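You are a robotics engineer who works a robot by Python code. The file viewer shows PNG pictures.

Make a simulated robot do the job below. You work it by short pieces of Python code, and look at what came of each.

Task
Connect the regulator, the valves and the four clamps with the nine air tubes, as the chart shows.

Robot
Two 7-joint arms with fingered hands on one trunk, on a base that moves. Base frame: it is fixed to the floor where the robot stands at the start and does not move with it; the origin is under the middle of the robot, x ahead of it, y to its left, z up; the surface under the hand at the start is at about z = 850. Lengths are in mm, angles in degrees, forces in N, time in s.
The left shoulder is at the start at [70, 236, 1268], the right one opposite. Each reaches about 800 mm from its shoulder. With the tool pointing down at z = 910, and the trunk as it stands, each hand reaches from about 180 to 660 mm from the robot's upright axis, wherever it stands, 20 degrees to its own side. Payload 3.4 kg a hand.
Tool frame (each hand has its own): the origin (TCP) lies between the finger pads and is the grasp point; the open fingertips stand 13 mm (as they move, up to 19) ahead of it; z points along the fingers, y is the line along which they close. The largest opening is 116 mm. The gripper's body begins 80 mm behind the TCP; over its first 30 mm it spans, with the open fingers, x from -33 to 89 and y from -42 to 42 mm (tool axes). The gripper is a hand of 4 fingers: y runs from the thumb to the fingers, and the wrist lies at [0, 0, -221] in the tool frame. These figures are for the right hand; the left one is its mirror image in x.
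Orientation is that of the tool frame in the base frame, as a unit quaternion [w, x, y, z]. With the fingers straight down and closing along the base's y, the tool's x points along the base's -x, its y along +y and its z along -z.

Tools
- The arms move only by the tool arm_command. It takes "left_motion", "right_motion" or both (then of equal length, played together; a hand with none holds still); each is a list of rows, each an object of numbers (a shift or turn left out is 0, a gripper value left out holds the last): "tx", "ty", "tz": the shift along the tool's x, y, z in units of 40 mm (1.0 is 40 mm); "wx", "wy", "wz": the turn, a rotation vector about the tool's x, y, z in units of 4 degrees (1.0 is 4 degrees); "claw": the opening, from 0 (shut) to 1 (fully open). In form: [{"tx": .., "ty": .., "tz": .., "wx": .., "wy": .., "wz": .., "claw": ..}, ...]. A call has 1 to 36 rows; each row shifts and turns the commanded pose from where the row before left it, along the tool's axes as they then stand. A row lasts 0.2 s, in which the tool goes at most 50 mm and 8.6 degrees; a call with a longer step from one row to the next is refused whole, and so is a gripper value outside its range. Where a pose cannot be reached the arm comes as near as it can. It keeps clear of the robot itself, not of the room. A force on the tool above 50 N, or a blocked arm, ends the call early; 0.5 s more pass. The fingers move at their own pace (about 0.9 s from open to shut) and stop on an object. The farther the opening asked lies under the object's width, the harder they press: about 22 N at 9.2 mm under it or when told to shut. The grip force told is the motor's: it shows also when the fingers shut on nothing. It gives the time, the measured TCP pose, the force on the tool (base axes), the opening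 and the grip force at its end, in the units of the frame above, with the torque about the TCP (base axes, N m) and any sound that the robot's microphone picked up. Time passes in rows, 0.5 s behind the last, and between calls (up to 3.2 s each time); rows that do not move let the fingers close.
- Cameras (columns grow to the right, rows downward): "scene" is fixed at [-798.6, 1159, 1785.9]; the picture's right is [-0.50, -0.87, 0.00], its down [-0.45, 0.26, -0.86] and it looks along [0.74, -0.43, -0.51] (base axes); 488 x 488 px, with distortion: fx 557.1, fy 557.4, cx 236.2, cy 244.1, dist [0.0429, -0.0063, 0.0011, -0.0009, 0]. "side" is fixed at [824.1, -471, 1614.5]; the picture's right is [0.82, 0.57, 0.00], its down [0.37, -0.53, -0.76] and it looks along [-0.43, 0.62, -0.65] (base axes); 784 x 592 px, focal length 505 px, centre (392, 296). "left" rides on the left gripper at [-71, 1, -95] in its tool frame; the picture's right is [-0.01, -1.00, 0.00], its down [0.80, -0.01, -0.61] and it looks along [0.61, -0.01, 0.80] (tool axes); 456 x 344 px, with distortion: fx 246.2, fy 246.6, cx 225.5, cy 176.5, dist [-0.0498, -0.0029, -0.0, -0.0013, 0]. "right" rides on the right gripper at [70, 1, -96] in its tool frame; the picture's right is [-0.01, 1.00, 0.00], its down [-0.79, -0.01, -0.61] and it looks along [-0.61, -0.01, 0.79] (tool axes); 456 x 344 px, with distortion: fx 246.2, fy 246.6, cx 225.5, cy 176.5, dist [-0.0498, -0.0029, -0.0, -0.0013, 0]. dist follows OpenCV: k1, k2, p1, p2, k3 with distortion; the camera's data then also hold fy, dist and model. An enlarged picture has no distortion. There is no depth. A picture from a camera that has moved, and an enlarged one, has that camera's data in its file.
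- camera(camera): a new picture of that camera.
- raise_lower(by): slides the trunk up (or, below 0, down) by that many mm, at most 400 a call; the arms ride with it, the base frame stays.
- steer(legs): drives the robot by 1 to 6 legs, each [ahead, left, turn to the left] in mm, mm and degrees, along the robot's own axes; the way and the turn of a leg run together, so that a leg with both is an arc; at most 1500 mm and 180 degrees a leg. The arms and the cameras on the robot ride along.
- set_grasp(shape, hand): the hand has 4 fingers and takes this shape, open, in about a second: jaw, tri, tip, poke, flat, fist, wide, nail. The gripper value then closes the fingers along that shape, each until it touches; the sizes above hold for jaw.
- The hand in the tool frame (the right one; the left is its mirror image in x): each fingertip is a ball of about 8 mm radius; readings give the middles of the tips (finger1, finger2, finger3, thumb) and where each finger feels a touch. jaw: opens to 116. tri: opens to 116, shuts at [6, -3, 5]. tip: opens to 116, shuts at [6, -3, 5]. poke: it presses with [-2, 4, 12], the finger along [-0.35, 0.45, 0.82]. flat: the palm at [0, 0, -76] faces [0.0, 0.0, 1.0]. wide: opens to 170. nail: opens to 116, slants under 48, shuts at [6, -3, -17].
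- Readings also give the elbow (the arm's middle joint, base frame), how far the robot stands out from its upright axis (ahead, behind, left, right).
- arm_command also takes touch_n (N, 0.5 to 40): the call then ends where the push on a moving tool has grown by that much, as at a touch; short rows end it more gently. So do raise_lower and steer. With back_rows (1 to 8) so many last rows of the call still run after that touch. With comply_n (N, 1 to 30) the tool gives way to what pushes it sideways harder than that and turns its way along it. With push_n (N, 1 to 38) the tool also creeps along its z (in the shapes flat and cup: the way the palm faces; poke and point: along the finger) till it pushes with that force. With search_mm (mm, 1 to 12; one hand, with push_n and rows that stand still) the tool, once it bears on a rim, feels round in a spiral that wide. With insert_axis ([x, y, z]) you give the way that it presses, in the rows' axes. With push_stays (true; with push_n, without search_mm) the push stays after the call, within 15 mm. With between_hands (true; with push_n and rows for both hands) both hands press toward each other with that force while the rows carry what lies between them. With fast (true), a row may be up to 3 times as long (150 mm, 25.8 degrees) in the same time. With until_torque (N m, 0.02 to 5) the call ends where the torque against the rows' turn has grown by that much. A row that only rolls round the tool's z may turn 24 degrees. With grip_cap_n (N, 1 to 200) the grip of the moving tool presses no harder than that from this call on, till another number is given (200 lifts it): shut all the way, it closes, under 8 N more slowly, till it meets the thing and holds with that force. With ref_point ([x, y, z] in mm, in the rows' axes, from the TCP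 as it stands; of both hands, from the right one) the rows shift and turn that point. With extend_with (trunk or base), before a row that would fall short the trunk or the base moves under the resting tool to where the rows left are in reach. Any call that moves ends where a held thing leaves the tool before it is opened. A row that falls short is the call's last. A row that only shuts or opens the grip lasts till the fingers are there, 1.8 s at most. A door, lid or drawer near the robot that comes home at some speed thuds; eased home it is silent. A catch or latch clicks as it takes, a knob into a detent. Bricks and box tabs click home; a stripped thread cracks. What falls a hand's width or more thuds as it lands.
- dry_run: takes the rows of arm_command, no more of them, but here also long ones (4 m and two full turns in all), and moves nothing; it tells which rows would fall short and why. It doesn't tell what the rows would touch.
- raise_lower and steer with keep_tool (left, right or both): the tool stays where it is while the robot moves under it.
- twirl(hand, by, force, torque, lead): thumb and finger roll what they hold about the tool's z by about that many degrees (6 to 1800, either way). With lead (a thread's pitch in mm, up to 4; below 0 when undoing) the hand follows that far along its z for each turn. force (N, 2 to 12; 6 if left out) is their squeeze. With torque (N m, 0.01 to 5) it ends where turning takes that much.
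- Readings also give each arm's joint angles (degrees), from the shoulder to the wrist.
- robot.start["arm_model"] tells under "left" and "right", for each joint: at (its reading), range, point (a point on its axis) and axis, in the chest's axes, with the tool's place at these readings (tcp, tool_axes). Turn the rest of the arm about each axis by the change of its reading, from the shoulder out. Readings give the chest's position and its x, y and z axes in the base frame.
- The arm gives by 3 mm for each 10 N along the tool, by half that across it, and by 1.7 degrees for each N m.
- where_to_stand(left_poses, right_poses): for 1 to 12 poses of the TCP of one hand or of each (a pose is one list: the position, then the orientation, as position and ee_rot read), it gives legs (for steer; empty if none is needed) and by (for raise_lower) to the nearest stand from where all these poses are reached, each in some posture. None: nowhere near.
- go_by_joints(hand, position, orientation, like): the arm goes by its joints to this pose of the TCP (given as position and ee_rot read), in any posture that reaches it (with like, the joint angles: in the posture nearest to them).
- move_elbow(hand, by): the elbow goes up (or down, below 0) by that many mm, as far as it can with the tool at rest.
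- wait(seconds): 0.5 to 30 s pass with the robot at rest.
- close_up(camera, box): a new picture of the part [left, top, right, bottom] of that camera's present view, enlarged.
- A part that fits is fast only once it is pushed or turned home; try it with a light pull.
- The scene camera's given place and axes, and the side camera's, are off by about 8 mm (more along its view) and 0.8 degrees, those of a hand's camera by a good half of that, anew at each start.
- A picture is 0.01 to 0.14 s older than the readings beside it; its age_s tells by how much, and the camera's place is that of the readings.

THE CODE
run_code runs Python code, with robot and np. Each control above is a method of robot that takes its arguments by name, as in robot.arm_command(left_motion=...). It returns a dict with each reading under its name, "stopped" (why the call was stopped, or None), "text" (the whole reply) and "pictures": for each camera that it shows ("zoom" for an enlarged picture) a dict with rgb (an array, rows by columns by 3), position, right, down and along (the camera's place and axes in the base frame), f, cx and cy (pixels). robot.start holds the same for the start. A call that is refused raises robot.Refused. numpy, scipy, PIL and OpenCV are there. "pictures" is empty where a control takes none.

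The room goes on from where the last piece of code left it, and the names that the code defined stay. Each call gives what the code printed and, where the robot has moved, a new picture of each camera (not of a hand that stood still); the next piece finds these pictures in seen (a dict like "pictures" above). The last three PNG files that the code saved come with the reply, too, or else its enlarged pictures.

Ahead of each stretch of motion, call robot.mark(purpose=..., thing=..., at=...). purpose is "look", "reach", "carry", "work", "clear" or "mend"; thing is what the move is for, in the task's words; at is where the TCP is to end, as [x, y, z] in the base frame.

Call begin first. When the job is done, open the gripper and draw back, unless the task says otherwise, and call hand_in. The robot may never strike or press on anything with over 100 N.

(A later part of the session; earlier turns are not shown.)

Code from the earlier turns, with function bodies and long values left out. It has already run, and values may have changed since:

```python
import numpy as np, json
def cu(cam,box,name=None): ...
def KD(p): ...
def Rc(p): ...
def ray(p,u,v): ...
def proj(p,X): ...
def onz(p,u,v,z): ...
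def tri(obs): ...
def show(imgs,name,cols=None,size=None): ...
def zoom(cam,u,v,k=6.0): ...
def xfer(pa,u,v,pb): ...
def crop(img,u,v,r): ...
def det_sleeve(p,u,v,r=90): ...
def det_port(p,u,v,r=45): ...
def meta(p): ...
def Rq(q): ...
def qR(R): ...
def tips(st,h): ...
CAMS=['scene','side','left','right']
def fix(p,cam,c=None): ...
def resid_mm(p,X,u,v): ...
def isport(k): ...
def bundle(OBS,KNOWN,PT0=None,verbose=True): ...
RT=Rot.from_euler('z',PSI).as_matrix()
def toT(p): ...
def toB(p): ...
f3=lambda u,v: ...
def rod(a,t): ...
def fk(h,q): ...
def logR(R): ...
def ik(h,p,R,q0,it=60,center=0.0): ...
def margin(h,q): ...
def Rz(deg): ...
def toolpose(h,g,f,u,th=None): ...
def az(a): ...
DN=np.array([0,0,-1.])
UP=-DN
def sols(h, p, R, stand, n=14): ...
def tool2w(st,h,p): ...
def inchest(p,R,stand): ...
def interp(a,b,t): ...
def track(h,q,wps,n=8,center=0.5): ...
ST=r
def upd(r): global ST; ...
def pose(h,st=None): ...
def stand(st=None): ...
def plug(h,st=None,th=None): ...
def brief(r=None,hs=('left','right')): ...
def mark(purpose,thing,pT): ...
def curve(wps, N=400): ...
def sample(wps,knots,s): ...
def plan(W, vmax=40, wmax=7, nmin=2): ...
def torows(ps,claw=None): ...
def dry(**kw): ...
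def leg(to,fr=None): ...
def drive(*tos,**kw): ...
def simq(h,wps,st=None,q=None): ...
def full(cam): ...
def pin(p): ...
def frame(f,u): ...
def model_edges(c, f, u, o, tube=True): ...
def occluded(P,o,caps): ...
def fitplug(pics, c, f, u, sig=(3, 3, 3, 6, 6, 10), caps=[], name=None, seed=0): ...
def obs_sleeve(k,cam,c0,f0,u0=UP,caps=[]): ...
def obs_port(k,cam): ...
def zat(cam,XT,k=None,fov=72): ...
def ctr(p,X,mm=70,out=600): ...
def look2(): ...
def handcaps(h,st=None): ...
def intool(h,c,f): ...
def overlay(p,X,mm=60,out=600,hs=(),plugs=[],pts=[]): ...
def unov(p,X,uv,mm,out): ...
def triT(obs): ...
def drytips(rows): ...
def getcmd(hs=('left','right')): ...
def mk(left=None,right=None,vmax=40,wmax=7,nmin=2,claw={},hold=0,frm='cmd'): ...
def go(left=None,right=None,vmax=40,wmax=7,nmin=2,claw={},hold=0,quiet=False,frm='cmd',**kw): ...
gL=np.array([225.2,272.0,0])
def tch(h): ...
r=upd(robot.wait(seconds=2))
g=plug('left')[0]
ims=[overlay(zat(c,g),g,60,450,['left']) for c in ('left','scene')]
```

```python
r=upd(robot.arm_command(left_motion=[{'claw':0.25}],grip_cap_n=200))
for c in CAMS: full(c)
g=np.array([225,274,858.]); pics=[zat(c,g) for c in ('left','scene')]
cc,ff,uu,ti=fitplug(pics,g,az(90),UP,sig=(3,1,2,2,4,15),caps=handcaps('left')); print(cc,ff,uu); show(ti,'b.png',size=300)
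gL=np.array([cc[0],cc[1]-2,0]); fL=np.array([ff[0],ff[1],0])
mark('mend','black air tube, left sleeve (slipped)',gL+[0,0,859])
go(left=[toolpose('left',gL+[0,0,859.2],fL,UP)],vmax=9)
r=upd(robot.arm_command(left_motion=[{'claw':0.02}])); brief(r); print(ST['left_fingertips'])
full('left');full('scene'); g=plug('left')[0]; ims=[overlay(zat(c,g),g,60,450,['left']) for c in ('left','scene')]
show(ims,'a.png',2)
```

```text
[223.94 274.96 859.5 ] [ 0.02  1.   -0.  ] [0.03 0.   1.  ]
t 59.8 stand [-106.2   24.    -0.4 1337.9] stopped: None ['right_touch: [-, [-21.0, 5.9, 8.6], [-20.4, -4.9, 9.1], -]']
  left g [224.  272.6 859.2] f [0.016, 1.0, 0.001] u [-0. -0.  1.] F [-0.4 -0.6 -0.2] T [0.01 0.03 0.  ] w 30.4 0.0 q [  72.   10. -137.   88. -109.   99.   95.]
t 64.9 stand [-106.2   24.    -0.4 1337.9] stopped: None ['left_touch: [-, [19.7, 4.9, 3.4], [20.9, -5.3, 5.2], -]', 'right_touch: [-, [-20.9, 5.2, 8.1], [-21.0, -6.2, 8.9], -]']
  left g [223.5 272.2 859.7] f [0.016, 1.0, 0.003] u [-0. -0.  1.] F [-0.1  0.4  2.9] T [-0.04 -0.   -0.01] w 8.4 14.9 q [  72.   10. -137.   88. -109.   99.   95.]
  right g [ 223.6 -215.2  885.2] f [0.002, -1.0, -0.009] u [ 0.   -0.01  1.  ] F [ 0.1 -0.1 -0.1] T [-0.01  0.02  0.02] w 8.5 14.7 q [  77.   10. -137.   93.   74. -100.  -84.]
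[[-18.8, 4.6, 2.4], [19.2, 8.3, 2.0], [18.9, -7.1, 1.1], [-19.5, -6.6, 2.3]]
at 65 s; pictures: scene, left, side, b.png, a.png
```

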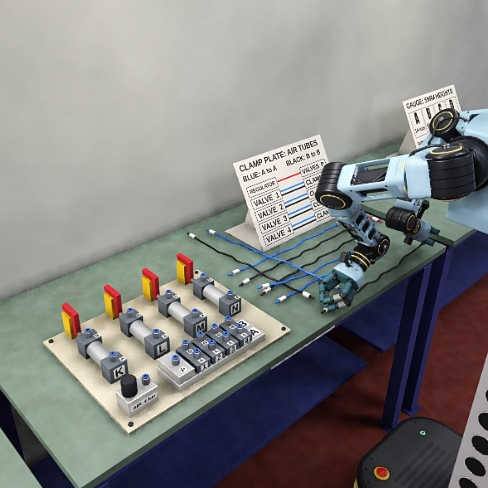

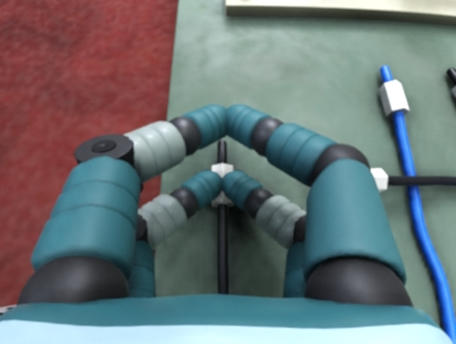

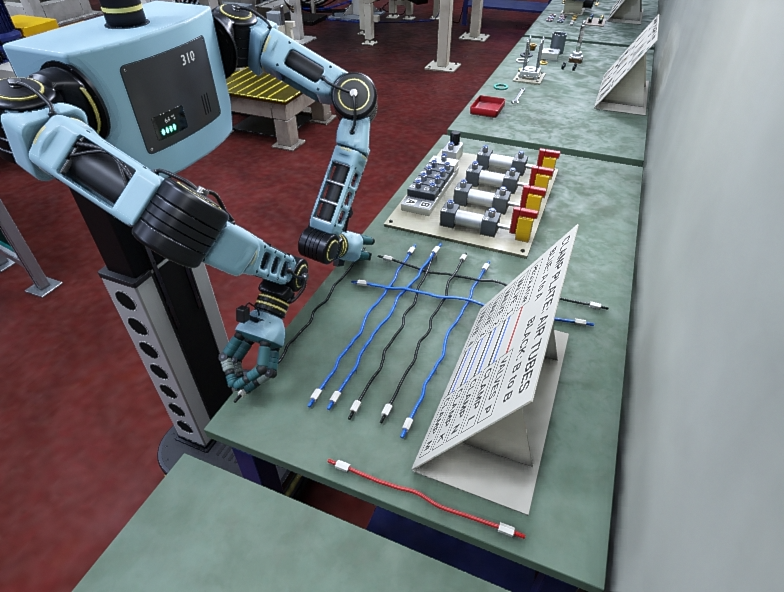

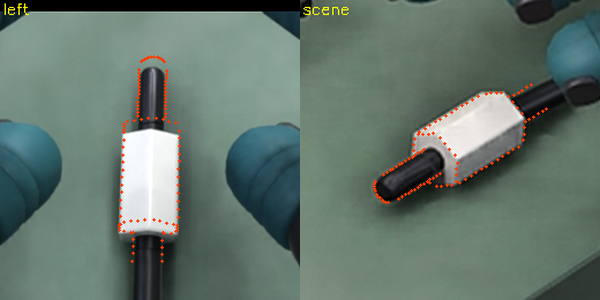

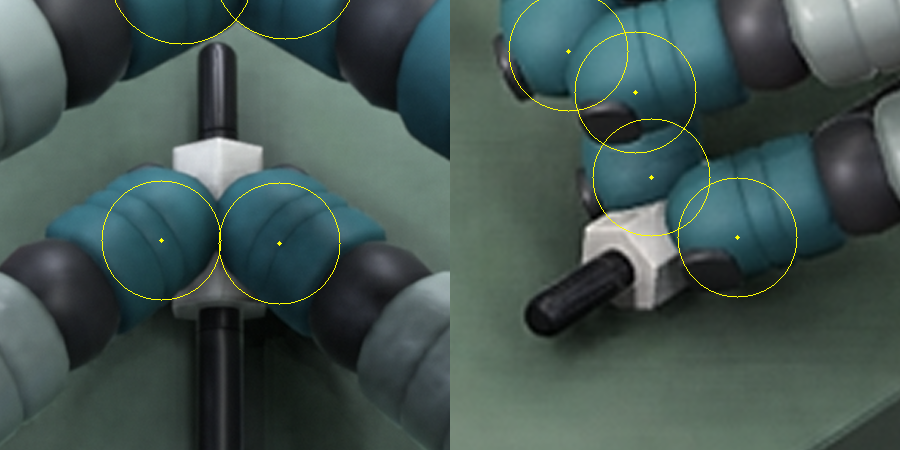

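```python
mark('carry','black air tube',gL+[0,0,890])
go(left=[toolpose('left',gL+[0,-4,886],az(90),UP)],vmax=8); print(ST['left_fingertips'])
full('left');full('scene'); g=plug('left')[0]; ims=[overlay(zat(c,g),g,60,450,['left']) for c in ('left','scene')]
r=upd(robot.wait(seconds=2)); brief(r); print(ST['left_fingertips'])
full('left');full('scene'); g=plug('left')[0]; ims+=[overlay(zat(c,g),g,60,450,['left']) for c in ('left','scene')]
show(ims,'a.png',2)
```

```text
t 66.9 stand [-106.2   24.    -0.4 1337.9] stopped: None ['left_touch: [-, [20.1, 5.5, 6.5], [21.0, -5.8, 7.8], -]', 'right_touch: [-, [-21.6, 6.1, 7.8], [-20.8, -6.1, 8.8], -]']
  left g [222.6 269.1 886.2] f [-0.0, 1.0, 0.002] u [-0. -0.  1.] F [0.8 1.1 0. ] T [-0.   -0.01  0.02] w 8.2 13.7 q [  75.   12. -135.   94. -107.  102.   96.]
[[-19.0, 3.4, 2.3], [19.5, 7.5, 2.1], [18.9, -7.1, 1.1], [-19.5, -6.6, 2.3]]
t 69.1 stand [-106.2   24.    -0.4 1337.9] stopped: None ['left_touch: [-, [20.9, 4.9, 6.9], [20.8, -5.7, 8.0], -]', 'right_touch: [-, [-20.5, 6.2, 7.7], [-21.0, -6.4, 9.2], -]']
  left g [222.6 269.1 886.1] f [0.002, 1.0, 0.0] u [-0. -0.  1.] F [ 0.   0.4 -0.1] T [ 0.01 -0.    0.02] w 8.3 13.6 q [  75.   12. -136.   94. -107.  102.   96.]
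  right g [ 223.7 -215.1  885.2] f [0.0, -1.0, -0.007] u [ 0.   -0.01  1.  ] F [-0.1 -0.6  0. ] T [-0.03  0.05  0.03] w 8.5 15.0 q [  77.   10. -137.   93.   74. -100.  -84.]
[[-19.0, 3.4, 2.3], [19.5, 7.5, 2.1], [18.9, -7.1, 1.1], [-19.5, -6.6, 2.3]]
at 69 s; pictures: scene, left, side, a.png
```

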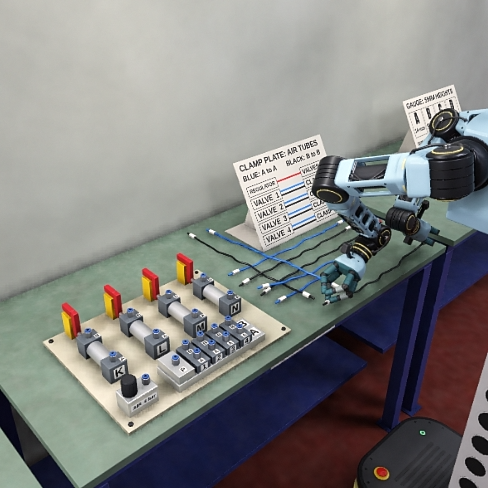

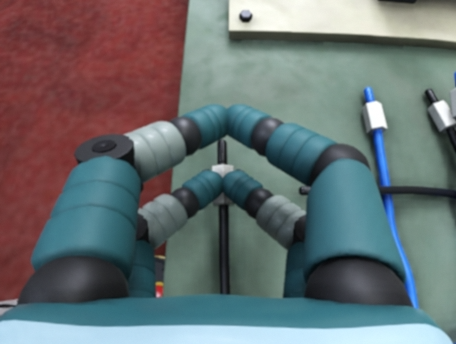

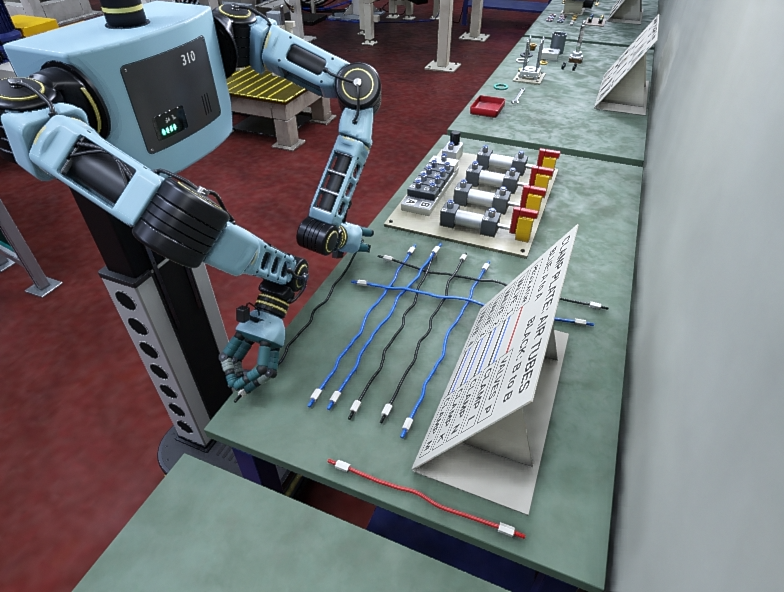

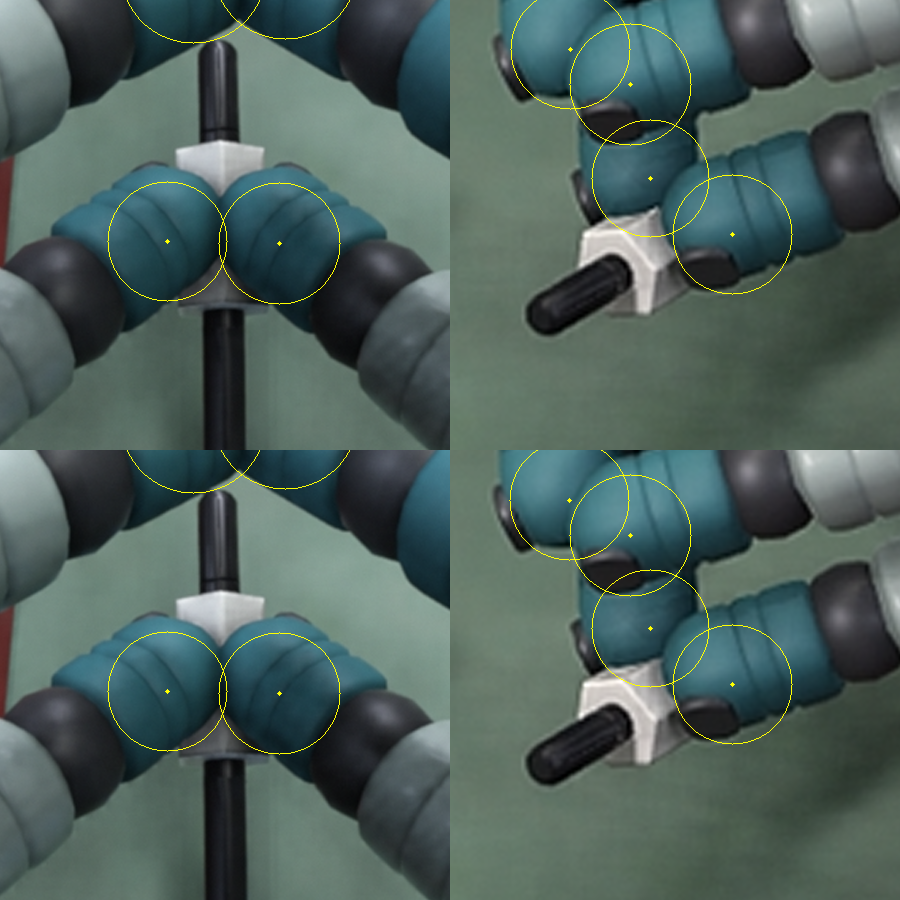

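```python
def bend(h,cen,half,phi,hd=90):
    a=az(hd if h=='left' else hd+180); p=np.radians(phi)
    return toolpose(h,np.array(cen,float)+a*half,a*np.cos(p)+DN*np.sin(p),UP*np.cos(p)+a*np.sin(p))
seq=[((228,27,925),236,15),((240,27,970),212,45),((250,27,1000),178,70),((255,27,1015),145,90)]
W={h:[bend(h,*s) for s in seq] for h in ('left','right')}
d=dry(**W)
if 'every row' in d['text'] and 'short' not in d['text']:
    mark('carry','black air tube',W['left'][-1][0]); go(**W,vmax=30,wmax=6)
    print(ST['left_fingertips'],ST['right_fingertips']); look2()
```

```text
15 rows; every row is in reach
left fingertips at the last pose, as now bent (base frame): [[199.0, 257.0, 997.0], [202.0, 225.0, 1018.0], [216.0, 228.0, 1018.0], [209.0, 259.0, 997.0]]
right fingertips at the last pose, as now bent (base frame): [[278.0, -92.0, 998.0], [268.0, -61.0, 1017.0], [282.0, -58.0, 1017.0], [288.0, -89.0, 997.0]]
t 75.4 stand [-106.2   24.    -0.4 1342.4] stopped: None []
  left g [ 255.4  172.5 1014.2] f [0.0, 0.001, -1.0] u [-0.  1.  0.] F [ 0.  -0.7  0.6] T [-0.   -0.02  0.01] w 2.5 0.1 q [  86.   74. -116.  124.  -80.   42.   38.]
  right g [ 254.5 -118.  1015.9] f [-0.002, -0.002, -1.0] u [-0. -1.  0.] F [0.2 0.8 0.2] T [-0.02  0.01  0.03] w 0.8 0.0 q [  84.   74. -113.  123.  100.  -43. -143.]
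[[-19.2, 8.8, 3.3], [18.5, 8.8, 4.1], [19.5, -7.8, 3.3], [-19.3, -9.3, 5.2]] [[19.1, 9.2, 4.8], [-19.6, 9.3, 4.7], [-18.9, -8.4, 5.7], [18.4, -8.6, 5.5]]
at 75 s; pictures: scene, right, left, side, a.png, b.png
```

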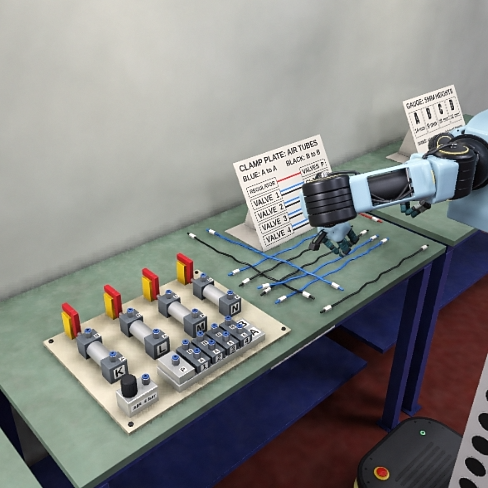

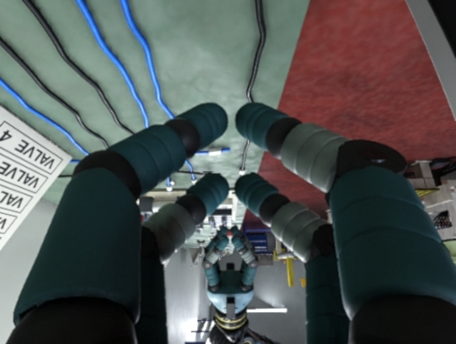

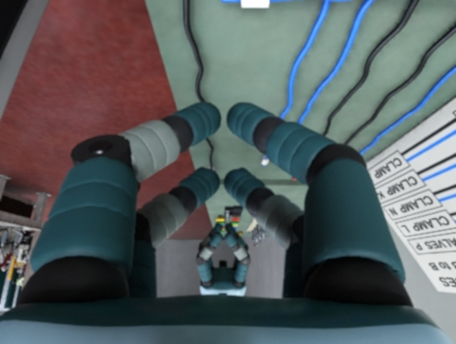

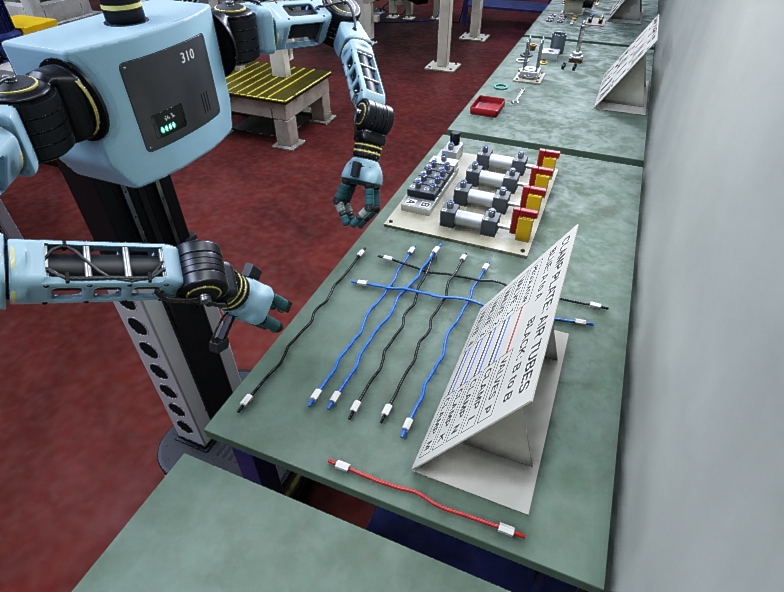

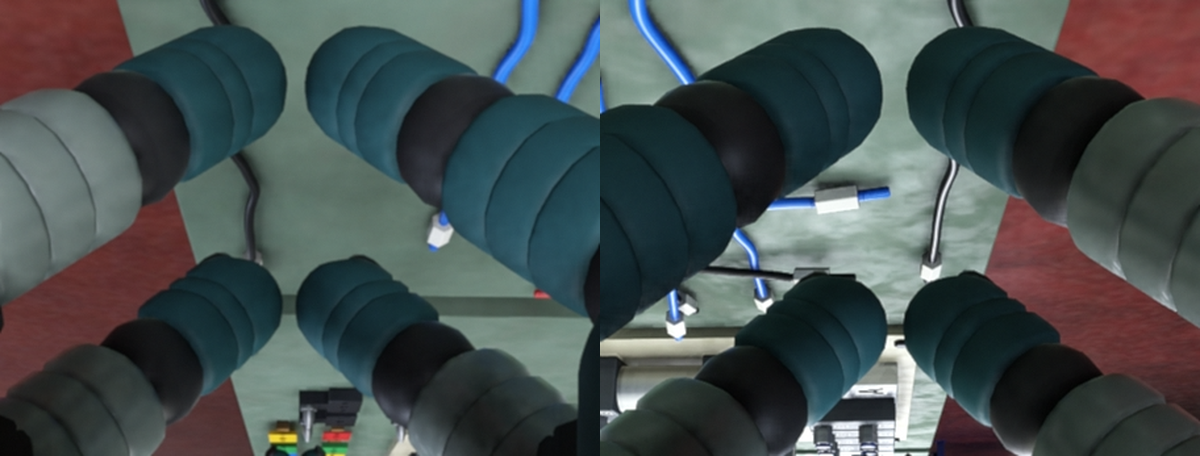

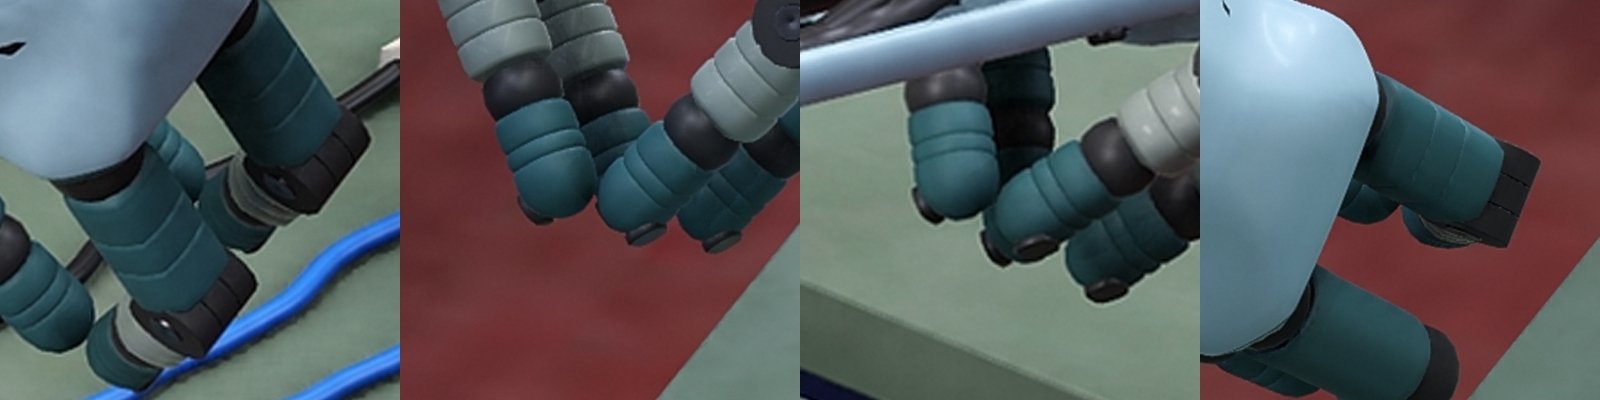

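```python
DZ=7.0
def tp2(h,g,f,z,dz=None):
    f=np.array(f,float);f=f/np.linalg.norm(f);z=np.array(z,float);z=z-f*(z@f);z/=np.linalg.norm(z);c=-f;x=c if h=='right' else -c
    return np.array(g,float)+19*c-(DZ if dz is None else dz)*z,np.stack([x,np.cross(z,x),z],1)
def plug(h,st=None):
    p,R=pose(h,st);c=R[:,0]*(1 if h=='right' else -1); return p-19*c+DZ*R[:,2],-c,R[:,2]
def bend2(h,cen,half,phi,hd=90,tw=0):
    a=az(hd if h=='left' else hd+180); p=np.radians(phi); f=a*np.cos(p)+DN*np.sin(p); z=DN*np.cos(p)-a*np.sin(p)
    return tp2(h,np.array(cen,float)+a*half,f,rod(f,np.radians(-tw))@z)
s1=stand(); print(s1)
for cz in (1340,1270):
  s1=(-106,24,0,cz)
  for h,g,f in [('left',(224,274,857),90),('right',(224,-218,857),-90)]:
    p0=tp2(h,g,az(f),DN); sg=1 if h=='left' else -1
    print(cz,h)
    for o in sols(h,*p0,s1,24):
        out=[]
        for tw in (0,45,90):
            w=[p0,bend2(h,(260,27,960),212,45,tw=sg*tw/2),bend2(h,(330,27,1030),145,90,tw=sg*tw)]
            m,qs,Ps=track(h,o[0],[inchest(*x,s1) for x in w]); out.append((round(m),qs[-1].round(0).tolist()))
        print('   ',o[0].round(0),round(o[1]),out)
print(bend2('left',(330,27,1030),145,90,tw=90)[1])
```

```text
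(np.float64(-106.2136156039527), np.float64(24.040962134152974), np.float64(-0.4115722468795955), 1342.4)
1340 left
    [  44.   60.  -88.  113. -128.   66. -119.] 31 [(-83, [6.0, 1.0, 25.0, 77.0, -94.0, 112.0, -172.0]), (-63, [-27.0, -12.0, 20.0, 115.0, -99.0, 67.0, -172.0]), (0, [-40.0, -5.0, -14.0, 121.0, -137.0, -12.0, -145.0])]
    [ 11.  52. -49. 113.  42. -79.  48.] 31 [(29, [11.0, 35.0, -16.0, 76.0, 128.0, -85.0, -9.0]), (20, [-28.0, 29.0, -3.0, 113.0, 127.0, -32.0, -14.0]), (8, [-42.0, -15.0, -10.0, 121.0, -17.0, 10.0, 89.0])]
    [  17.   55.  -56.  113. -136.   76. -129.] 28 [(-83, [6.0, 1.0, 25.0, 77.0, -94.0, 112.0, -172.0]), (-63, [-27.0, -12.0, 20.0, 115.0, -99.0, 67.0, -172.0]), (0, [-40.0, -5.0, -14.0, 121.0, -137.0, -12.0, -145.0])]
    [-12.  22. -14. 113.  18. -95.  21.] 20 [(20, [10.0, 26.0, -5.0, 76.0, 116.0, -92.0, -5.0]), (20, [-25.0, 3.0, 12.0, 113.0, 99.0, -54.0, -1.0]), (0, [-43.0, -23.0, -6.0, 121.0, 129.0, -14.0, -61.0])]
    [-15.  -6.   3. 113.  -5. -98.  -5.] 17 [(6, [9.0, 23.0, -1.0, 76.0, 112.0, -95.0, -4.0]), (16, [-24.0, -2.0, 15.0, 113.0, 95.0, -59.0, -0.0]), (0, [-43.0, -23.0, -6.0, 121.0, 129.0, -14.0, -61.0])]
    [-12. -23.  13. 113. 161.  95. 160.] 0 [(-88, [90.0, -6.0, 147.0, 80.0, 102.0, 115.0, 105.0]), (-290, [-28.0, -23.0, -22.0, 143.0, 164.0, 74.0, 172.0]), (-155, [-34.0, 13.0, -23.0, 121.0, 78.0, 27.0, 10.0])]
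1340 right
    [  68.   55. -116.  113.   57.  -57.   71.] 31 [(13, [22.0, 49.0, -44.0, 77.0, 150.0, -74.0, -20.0]), (0, [-27.0, 33.0, -7.0, 114.0, 133.0, -28.0, -19.0]), (-72, [-35.0, 22.0, -27.0, 123.0, -79.0, -34.0, 172.0])]
    [ 42.  58. -85. 113.  51. -68.  62.] 31 [(21, [17.0, 44.0, -34.0, 77.0, 142.0, -77.0, -16.0]), (0, [-27.0, 34.0, -7.0, 114.0, 135.0, -27.0, -20.0]), (-72, [-35.0, 22.0, -27.0, 123.0, -79.0, -34.0, 172.0])]
    [  47.   58.  -91.  113. -128.   66. -116.] 31 [(-59, [12.0, -2.0, 25.0, 83.0, -97.0, 115.0, -172.0]), (-59, [-32.0, 17.0, 1.0, 116.0, -77.0, 40.0, -172.0]), (0, [-40.0, -6.0, -16.0, 121.0, -138.0, -12.0, -146.0])]
    [ 12.  51. -51. 113.  41. -80.  50.] 31 [(28, [11.0, 35.0, -17.0, 77.0, 128.0, -84.0, -9.0]), (19, [-27.0, 29.0, -4.0, 114.0, 126.0, -31.0, -14.0]), (6, [-42.0, -17.0, -10.0, 121.0, -20.0, 10.0, 90.0])]
    [  69.   55. -117.  113. -123.   57. -109.] 30 [(-59, [12.0, -2.0, 25.0, 83.0, -97.0, 115.0, -172.0]), (-59, [-32.0, 17.0, 1.0, 116.0, -77.0, 40.0, -172.0]), (0, [-40.0, -6.0, -16.0, 121.0, -138.0, -12.0, -146.0])]
    [-14.  10.  -8. 113.   8. -98.  12.] 17 [(14, [9.0, 24.0, -3.0, 77.0, 114.0, -92.0, -4.0]), (19, [-25.0, 0.0, 12.0, 114.0, 95.0, -56.0, -1.0]), (0, [-43.0, -23.0, -8.0, 121.0, 134.0, -13.0, -67.0])]
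    [-13. -23.  11. 113. 160.  95. 162.] 0 [(-99, [90.0, -7.0, 147.0, 81.0, 103.0, 115.0, 105.0]), (-288, [-29.0, -23.0, -23.0, 142.0, 164.0, 72.0, 172.0]), (-503, [-34.0, 11.0, -24.0, 121.0, 77.0, 27.0, 9.0])]
1270 left
    [  68.   66. -105.  124. -118.   68. -114.] 20 [(0, [8.0, 26.0, 1.0, 89.0, -64.0, 92.0, -172.0]), (-41, [84.0, 79.0, -133.0, 126.0, -102.0, -39.0, -109.0]), (-143, [118.0, 114.0, -147.0, 144.0, -164.0, 13.0, -41.0])]
    [  40.   65.  -74.  124. -124.   77. -120.] 20 [(0, [8.0, 26.0, 1.0, 89.0, -64.0, 92.0, -172.0]), (-41, [84.0, 79.0, -133.0, 126.0, -102.0, -39.0, -109.0]), (-143, [118.0, 114.0, -147.0, 144.0, -164.0, 13.0, -41.0])]
    [ 22.  61. -54. 124.  52. -84.  55.] 20 [(19, [12.0, 44.0, -18.0, 89.0, 136.0, -78.0, -2.0]), (-65, [116.0, 103.0, -147.0, 138.0, 164.0, -5.0, -13.0]), (-6, [-33.0, 17.0, -26.0, 135.0, -77.0, -31.0, 164.0])]
    [  -4.   39.  -21.  124.   35. -101.   37.] 14 [(17, [9.0, 32.0, -5.0, 89.0, 122.0, -87.0, 5.0]), (11, [-27.0, 11.0, 11.0, 126.0, 95.0, -48.0, 15.0]), (1, [-45.0, -17.0, -14.0, 135.0, 37.0, -3.0, 30.0])]
    [ -12.  -11.    4.  124.  -11. -111.  -10.] 4 [(-90, [9.0, 31.0, -3.0, 89.0, 121.0, -88.0, 6.0]), (2, [-24.0, -0.0, 15.0, 126.0, 88.0, -58.0, 15.0]), (1, [-45.0, -18.0, -14.0, 135.0, 49.0, -3.0, 19.0])]
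    [-66. 141.  21. 124.  74. -36.  82.] 0 [(-91, [-66.0, 97.0, 43.0, 116.0, 164.0, -45.0, -12.0]), (-65, [116.0, 103.0, -147.0, 138.0, 164.0, -5.0, -13.0]), (-6, [-33.0, 17.0, -26.0, 135.0, -77.0, -31.0, 164.0])]
1270 right
    [  87.   59. -126.  124.   65.  -60.   72.] 20 [(1, [32.0, 61.0, -54.0, 90.0, 162.0, -67.0, -18.0]), (-67, [116.0, 101.0, -147.0, 139.0, 164.0, -2.0, -12.0]), (-2, [-23.0, 29.0, -36.0, 134.0, -74.0, -46.0, 168.0])]
    [ 55.  64. -90. 124.  59. -73.  65.] 20 [(10, [24.0, 57.0, -41.0, 90.0, 154.0, -69.0, -13.0]), (-67, [116.0, 101.0, -147.0, 139.0, 164.0, -2.0, -12.0]), (-2, [-23.0, 29.0, -36.0, 134.0, -74.0, -46.0, 168.0])]
    [ 17.  57. -49. 124.  49. -88.  54.] 20 [(18, [10.0, 40.0, -14.0, 90.0, 131.0, -79.0, 1.0]), (-67, [116.0, 101.0, -147.0, 139.0, 164.0, -2.0, -12.0]), (0, [-23.0, 29.0, -36.0, 134.0, -74.0, -46.0, 168.0])]
    [ -12.   -9.    1.  124.   -9. -112.   -6.] 3 [(-81, [8.0, 28.0, -2.0, 90.0, 118.0, -89.0, 8.0]), (2, [-25.0, -0.0, 13.0, 127.0, 87.0, -57.0, 15.0]), (1, [-46.0, -19.0, -16.0, 134.0, 46.0, -2.0, 20.0])]
    [-66. 145.  21. 124.  74. -35.  85.] 0 [(-91, [-66.0, 98.0, 43.0, 117.0, 164.0, -43.0, -12.0]), (0, [-66.0, 129.0, 7.0, 127.0, 98.0, 66.0, 68.0]), (0, [-23.0, 29.0, -36.0, 134.0, -74.0, -46.0, 168.0])]
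    [ 105.   48. -147.  124. -110.   47. -101.] 0 [(0, [8.0, 27.0, -1.0, 90.0, -63.0, 89.0, -172.0]), (-30, [76.0, 79.0, -125.0, 127.0, -100.0, -38.0, -111.0]), (-147, [119.0, 111.0, -147.0, 144.0, -164.0, 14.0, -38.0])]
    [ -66.  145.   21.  124. -106.   35.  -95.] 0 [(-107, [-66.0, 100.0, 47.0, 118.0, -21.0, 40.0, -172.0]), (0, [-66.0, 129.0, 7.0, 127.0, -82.0, -66.0, -112.0]), (-147, [119.0, 111.0, -147.0, 144.0, -164.0, 14.0, -38.0])]
[[ 0.  0.  1.]
 [ 0.  1. -0.]
 [-1.  0. -0.]]
at 75 s; pictures: none, as the robot has not moved
```

```python
for c in CAMS: full(c)
tl=[];E1={}
for k,g,f in [('L',[224,274,858],90),('R',[224,-218,858],-90)]:
    pics=[zat(c,np.array(g,float)) for c in ('scene','side')]
    cc,ff,uu,ti=fitplug(pics,g,az(f),UP,sig=(5,1,5,2,5,15)); print(cc,ff,uu); tl+=ti; E1[k]=(cc,ff)
show(tl,'b.png',size=260)
preL=tp2('left',E1['L'][0]*[1,1,0]+[0,-3,920],az(90),DN); preR=tp2('right',E1['R'][0]*[1,1,0]+[0,3,920],az(-90),DN)
s=stand()
for h,pp in (('left',preL),('right',preR)):
    q1,e,_=ik(h,*inchest(*pp,s),[35,60,-75,120,50,-75,58]); q0=np.array(ST[h+'_joint angles']); print(h,q1.round(0),e)
    for t in np.linspace(0,1,7):
        p,R,Ps,_=fk(h,q0+(q1-q0)*t); print((Rz(s[2])@p+[s[0],s[1],s[3]]).round(0),R[:,2].round(1),Ps[5].round(0))
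```

```text
[224.77 272.56 858.51] [0.03 1.   0.  ] [ 0.01 -0.    1.  ]
[ 224.87 -219.    858.81] [-0.02 -1.   -0.  ] [ 0.01 -0.    1.  ]
left [ 37.  64. -72. 123.  55. -77.  60.] 0.009874114285090739
[ 248.  185. 1011.] [ 0.  -0.5 -0.8] [ 351.  283. -145.]
[ 282.  113. 1064.] [ 0.2 -0.8 -0.6] [ 350.  271. -153.]
[ 342.  100. 1101.] [ 0.5 -0.8 -0.4] [ 347.  259. -162.]
[ 392.  134. 1090.] [ 0.7 -0.6 -0.4] [ 343.  249. -170.]
[ 396.  187. 1033.] [ 0.7 -0.3 -0.6] [ 339.  240. -178.]
[336. 231. 963.] [ 0.5 -0.1 -0.9] [ 334.  233. -186.]
[225. 251. 927.] [ 0. -0. -1.] [ 329.  229. -194.]
right [ 38.  61. -72. 122.  54. -79.  60.] 0.008578809924521546
[ 247. -143. 1011.] [ 0.   0.5 -0.8] [ 354. -285. -146.]
[ 234. -148.  992.] [-0.   0.5 -0.9] [ 352. -271. -154.]
[ 226. -155.  974.] [-0.1  0.4 -0.9] [ 350. -258. -163.]
[ 222. -163.  959.] [-0.1  0.3 -1. ] [ 346. -245. -171.]
[ 222. -173.  946.] [-0.1  0.2 -1. ] [ 342. -234. -179.]
[ 223. -184.  936.] [-0.   0.1 -1. ] [ 338. -225. -186.]
[ 225. -197.  927.] [ 0.  0. -1.] [ 333. -219. -194.]
at 75 s; pictures: b.png
```

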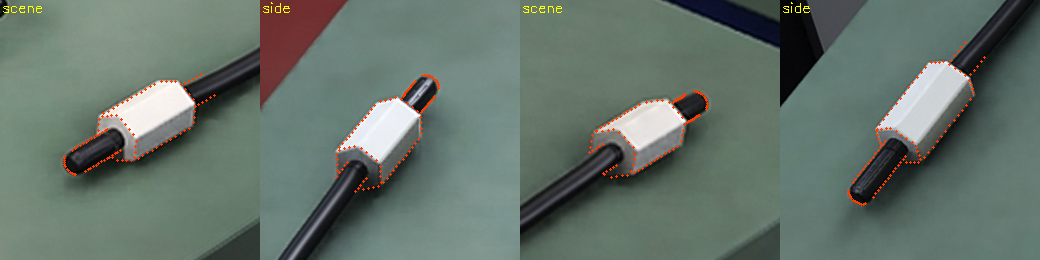

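```python
mark('mend','black air tube, left sleeve (slipped)',preL[0])
r=upd(robot.go_by_joints(hand='left',position=toB(preL[0]).tolist(),orientation=qR(RT@preL[1]),like=[37,64,-72,123,55,-77,60])); brief(r,['left'])
mark('mend','black air tube, right sleeve (slipped)',preR[0])
r=upd(robot.go_by_joints(hand='right',position=toB(preR[0]).tolist(),orientation=qR(RT@preR[1]),like=[38,61,-72,122,54,-79,60])); brief(r,['right'])
r=upd(robot.set_grasp(shape='nail',hand='right'))
r=upd(robot.arm_command(left_motion=[{'claw':0.2}],right_motion=[{'claw':0.2}])); brief(r); print(ST['left_fingertips'],ST['right_fingertips'])
for c in CAMS: full(c)
ims=[]
for h,c in (('left','scene'),('right','side')):
    g=plug(h)[0]+[0,0,35]; ims.append(overlay(zat(c,g,fov=160),g,150,600,[h]))
show(ims,'a.png')
```

```text
t 78.1 stand [-106.2   24.    -0.4 1337.7] stopped: None []
  left g [225.2 268.8 918.8] f [0.002, 1.0, 0.002] u [ 0.  0. -1.] F [ 0.2 -0.7 -0.1] T [ 0.02 -0.04  0.  ] w 2.5 0.0 q [ 36.  64. -71. 126.  54. -78.  61.]
t 81.4 stand [-106.2   24.    -0.4 1339. ] stopped: None []
  right g [ 225.9 -216.5  921.1] f [-0.003, -1.0, -0.001] u [ 0.  0. -1.] F [0.7 0.  0.5] T [-0.03 -0.   -0.01] w 0.8 0.1 q [ 36.  64. -71. 125.  54. -79.  61.]
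t 84.5 stand [-106.2   24.    -0.4 1339. ] stopped: None []
  left g [225.1 269.3 919. ] f [0.004, 1.0, 0.004] u [-0.  0. -1.] F [-0.1  0.  -0.2] T [0.   0.   0.06] w 22.7 0.0 q [ 36.  64. -71. 125.  54. -78.  61.]
  right g [ 225.7 -216.3  921.1] f [0.0, -1.0, -0.002] u [-0.  0. -1.] F [0.  0.1 0.3] T [-0.02 -0.01 -0.02] w 22.9 0.1 q [ 36.  64. -71. 125.  54. -79.  61.]
[[-18.6, 20.5, 5.3], [18.4, 18.4, 5.2], [18.7, -19.9, 3.4], [-19.3, -19.5, 4.9]] [[19.2, 19.0, -17.5], [-18.3, 19.4, -17.4], [-19.2, -18.5, -19.1], [18.6, -18.8, -17.7]]
at 85 s; pictures: scene, right, left, side, a.png
```

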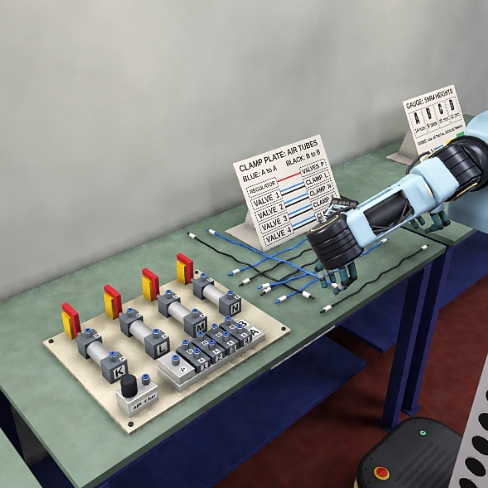

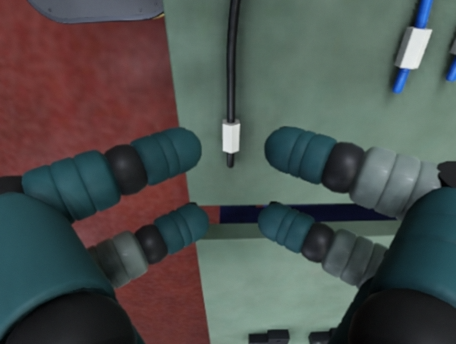

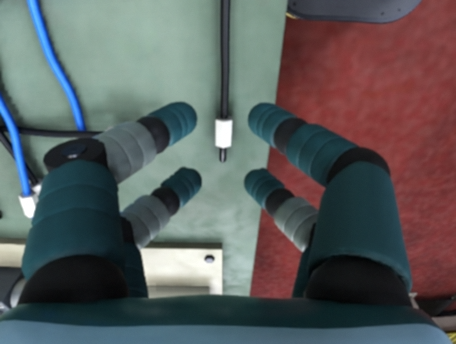

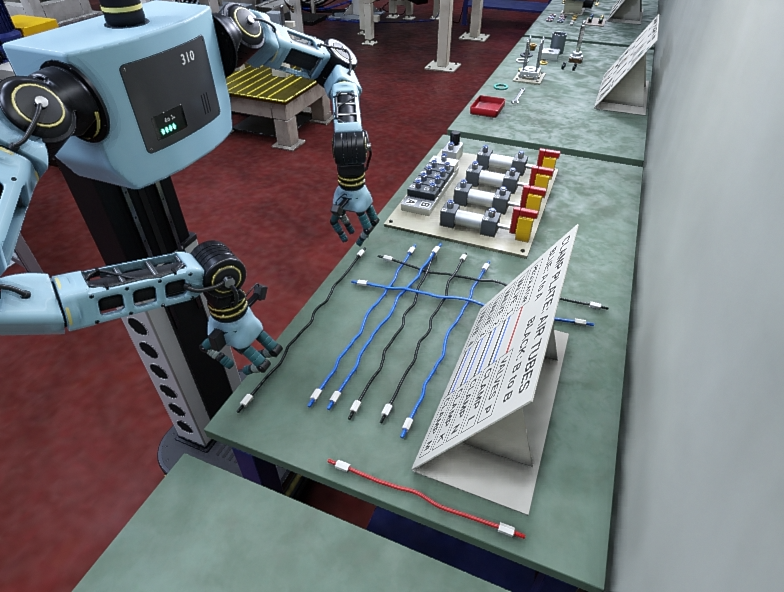

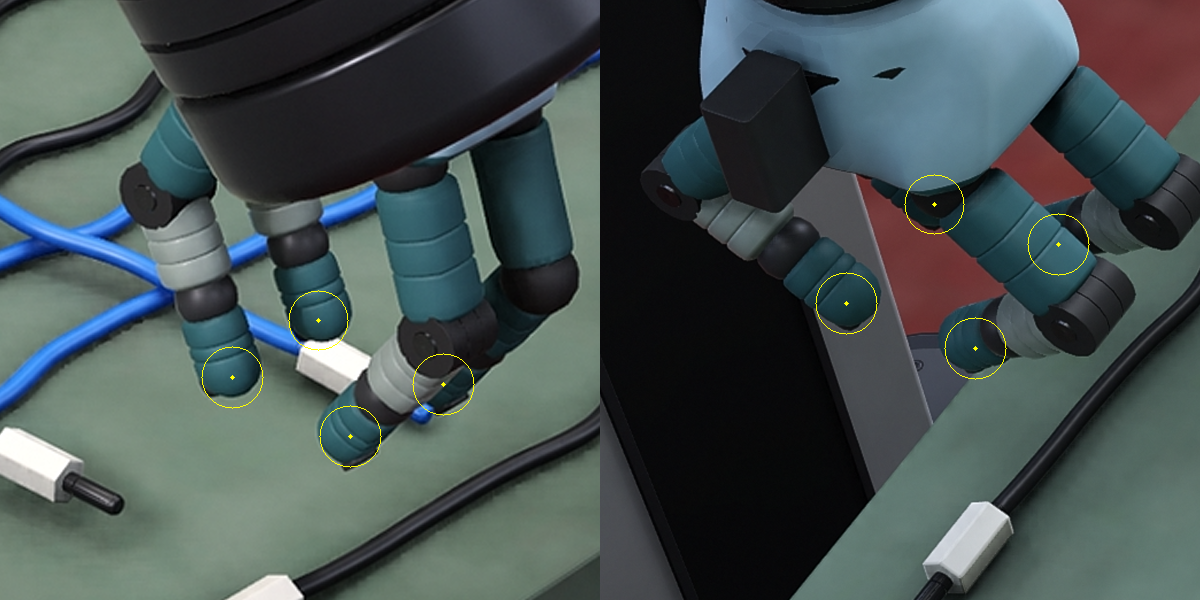

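```python
DZH={'left':7.5,'right':-15.5}
def tp2(h,g,f,z,dz=None):
    f=np.array(f,float);f=f/np.linalg.norm(f);z=np.array(z,float);z=z-f*(z@f);z/=np.linalg.norm(z);c=-f;x=c if h=='right' else -c
    return np.array(g,float)+19*c-(DZH[h] if dz is None else dz)*z,np.stack([x,np.cross(z,x),z],1)
def plug(h,st=None):
    p,R=pose(h,st);c=R[:,0]*(1 if h=='right' else -1); return p-19*c+DZH[h]*R[:,2],-c,R[:,2]
tl=[]
for h,k in (('left','L'),('right','R')):
    c0=E1[k][0]*[1,1,0]+[0,0,857]; cc,ff,uu,ti=fitplug([zat(h,c0)],c0,E1[k][1],UP,sig=(3,.1,3,1,3,5)); tl+=ti; print(cc,ff); E1[h]=(cc,ff)
show(tl,'b.png')
G={h:(E1[h][0]-E1[h][1]*2)*[1,1,0] for h in ('left','right')}
F={'left':az(90-0.8),'right':az(-90-0.8)}
mark('mend','black air tube, both ends',G['left']+[0,0,864])
go(**{h:[tp2(h,G[h]+[0,0,864],F[h],DN)] for h in G},vmax=25)
for h in G:
    go(**{h:[tp2(h,G[h]+[0,0,850],F[h],DN)]},vmax=1.6,touch_n=3.0); print(pose(h)[0],ST[h+'_fingertips'])
```

```text
[223.9  272.91 857.01] [0.04 1.   0.02]
[ 226.83 -222.01  857.02] [-0.02 -1.    0.02]
t 86.3 stand [-106.2   24.    -0.4 1339. ] stopped: None []
  left g [223.8 271.5 864.9] f [0.01, 1.0, 0.005] u [-0.  0. -1.] F [ 1.2 -0.4 -0.9] T [-0.   -0.01 -0.08] w 22.8 0.1 q [ 32.  60. -74. 117.  48. -72.  59.]
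  right g [ 227.6 -220.2  863.8] f [-0.01, -1.0, 0.001] u [-0. -0. -1.] F [0.3 0.  0. ] T [0.03 0.03 0.  ] w 23.2 0.0 q [ 30.  57. -74. 111.  47. -70.  58.]
t 88.5 stand [-106.2   24.    -0.4 1338.9] stopped: stopped in row 9 (left hand): the force on the tool changed by as much as was asked; the commanded pose now lies on the row's line, as far along as the tool got ['left_touch: [[-20.2, 21.1, 14.9], -, -, [-21.2, -20.9, 13.9]]', "stopped in row 9 (left hand): the force on the tool changed by as much as was asked; the commanded pose now lies on the row's line, as far along as the tool got"]
  left g [222.5 269.8 856.7] f [0.01, 1.0, 0.003] u [-0.  0. -1.] F [ 0.7 -0.2  1.2] T [-0.   -0.01  0.04] w 23.5 0.1 q [ 31.  59. -74. 115.  47. -71.  59.]
[222.35 250.76 864.1 ] [[-19.1, 20.2, 4.2], [18.8, 18.9, 4.0], [19.2, -20.4, 4.1], [-19.3, -19.5, 4.9]]
t 90.5 stand [-106.2   23.9   -0.4 1338.9] stopped: stopped in row 8 (right hand): the force on the tool changed by as much as was asked; the commanded pose now lies on the row's line, as far along as the tool got ['right_touch: [-, [-17.4, 17.3, -8.7], [-17.9, -17.8, -7.9], [18.9, -17.8, -7.4]]', "stopped in row 8 (right hand): the force on the tool changed by as much as was asked; the commanded pose now lies on the row's line, as far along as the tool got"]
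  right g [ 227.2 -220.2  857.3] f [-0.01, -1.0, 0.001] u [-0. -0. -1.] F [-0.3 -0.7  1.7] T [ 0.02  0.01 -0.02] w 23.3 0.0 q [ 30.  56. -74. 110.  46. -69.  58.]
[ 227.29 -201.17  841.8 ] [[18.9, 19.6, -18.2], [-18.6, 18.9, -17.7], [-19.4, -20.2, -17.2], [19.3, -19.2, -16.4]]
at 91 s; pictures: scene, right, left, side, b.png
```

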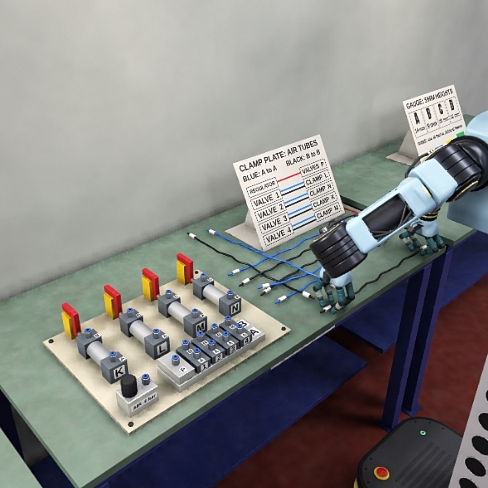

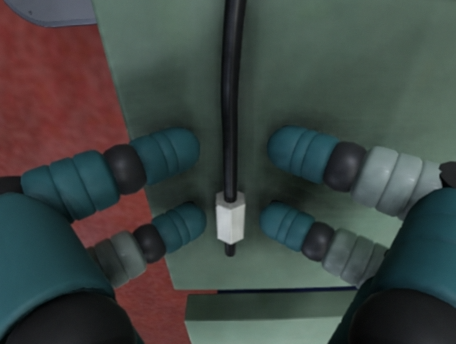

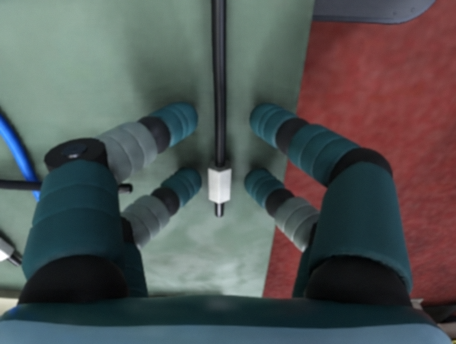

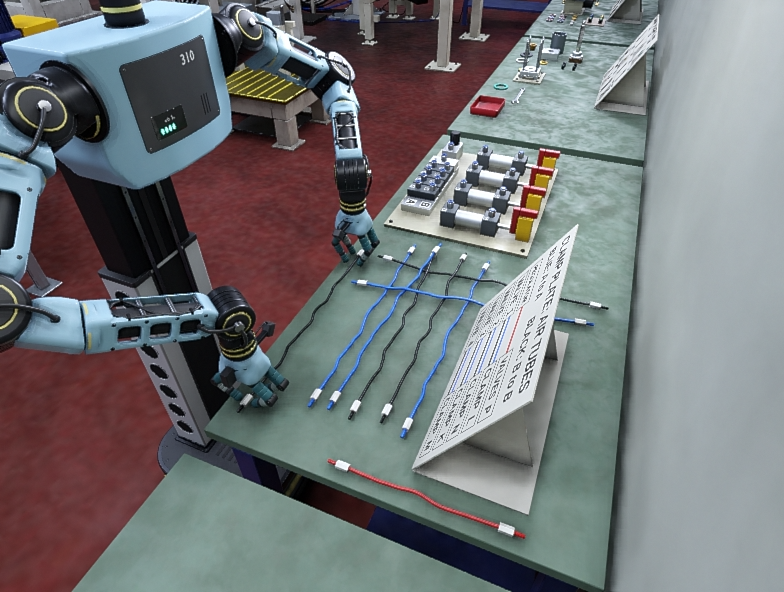

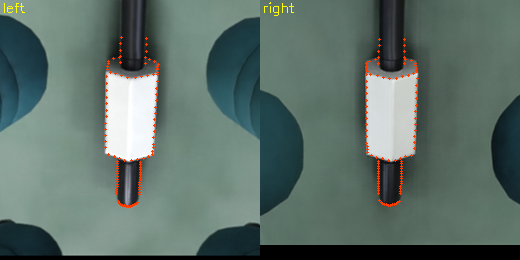

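```python
mark('work','grip both ends of the black air tube',pose('left')[0])
r=upd(robot.arm_command(left_motion=[{'claw':0.0}]*1+[{'tx':0.0}]*3,right_motion=[{'claw':0.0}]+[{'tx':0.0}]*3,push_n=4)); brief(r); print(ST['left_fingertips'],ST['right_fingertips'])
def look3(mm=80):
    for c in CAMS: full(c)
    ims=[]
    for h,c in (('left','left'),('left','scene'),('left','side'),('right','right'),('right','scene'),('right','side')):
        g,f,z=plug(h); g=g-f*12; p=zat(c,g,fov=mm*1.1); ims.append(overlay(p,g,mm,420) if p else np.zeros((420,420,3),np.uint8))
    show(ims,'a.png',3)
look3()
```

```text
t 93.0 stand [-106.1   24.    -0.4 1338.2] stopped: None ['left_touch: [-, [17.3, 3.5, 6.9], [18.3, -4.7, 7.1], -]', 'right_touch: [[18.5, 5.5, -8.6], [-18.1, 6.6, -15.6], [-19.3, -6.0, -15.9], [18.9, -4.6, -9.0]]']
  left g [222.7 270.6 857.8] f [0.01, 1.0, 0.004] u [-0.  0. -1.] F [-1.   0.6  4.6] T [-0.03  0.01 -0.01] w 0.4 14.3 q [ 31.  59. -74. 115.  48. -72.  59.]
  right g [ 227.  -220.4  857.1] f [-0.01, -1.0, -0.0] u [-0.  0. -1.] F [-0.6 -0.   3.9] T [-0.01  0.   -0.04] w 1.8 5.6 q [ 30.  56. -74. 110.  46. -69.  58.]
[[-18.8, 8.6, 5.4], [19.2, 6.1, 2.0], [18.4, -6.5, 1.8], [-18.1, -4.3, 5.3]] [[19.6, 8.3, -16.3], [-18.0, 9.5, -19.3], [-19.1, -11.4, -19.3], [18.6, -7.1, -16.1]]
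at 93 s; pictures: scene, right, left, side, a.png
```

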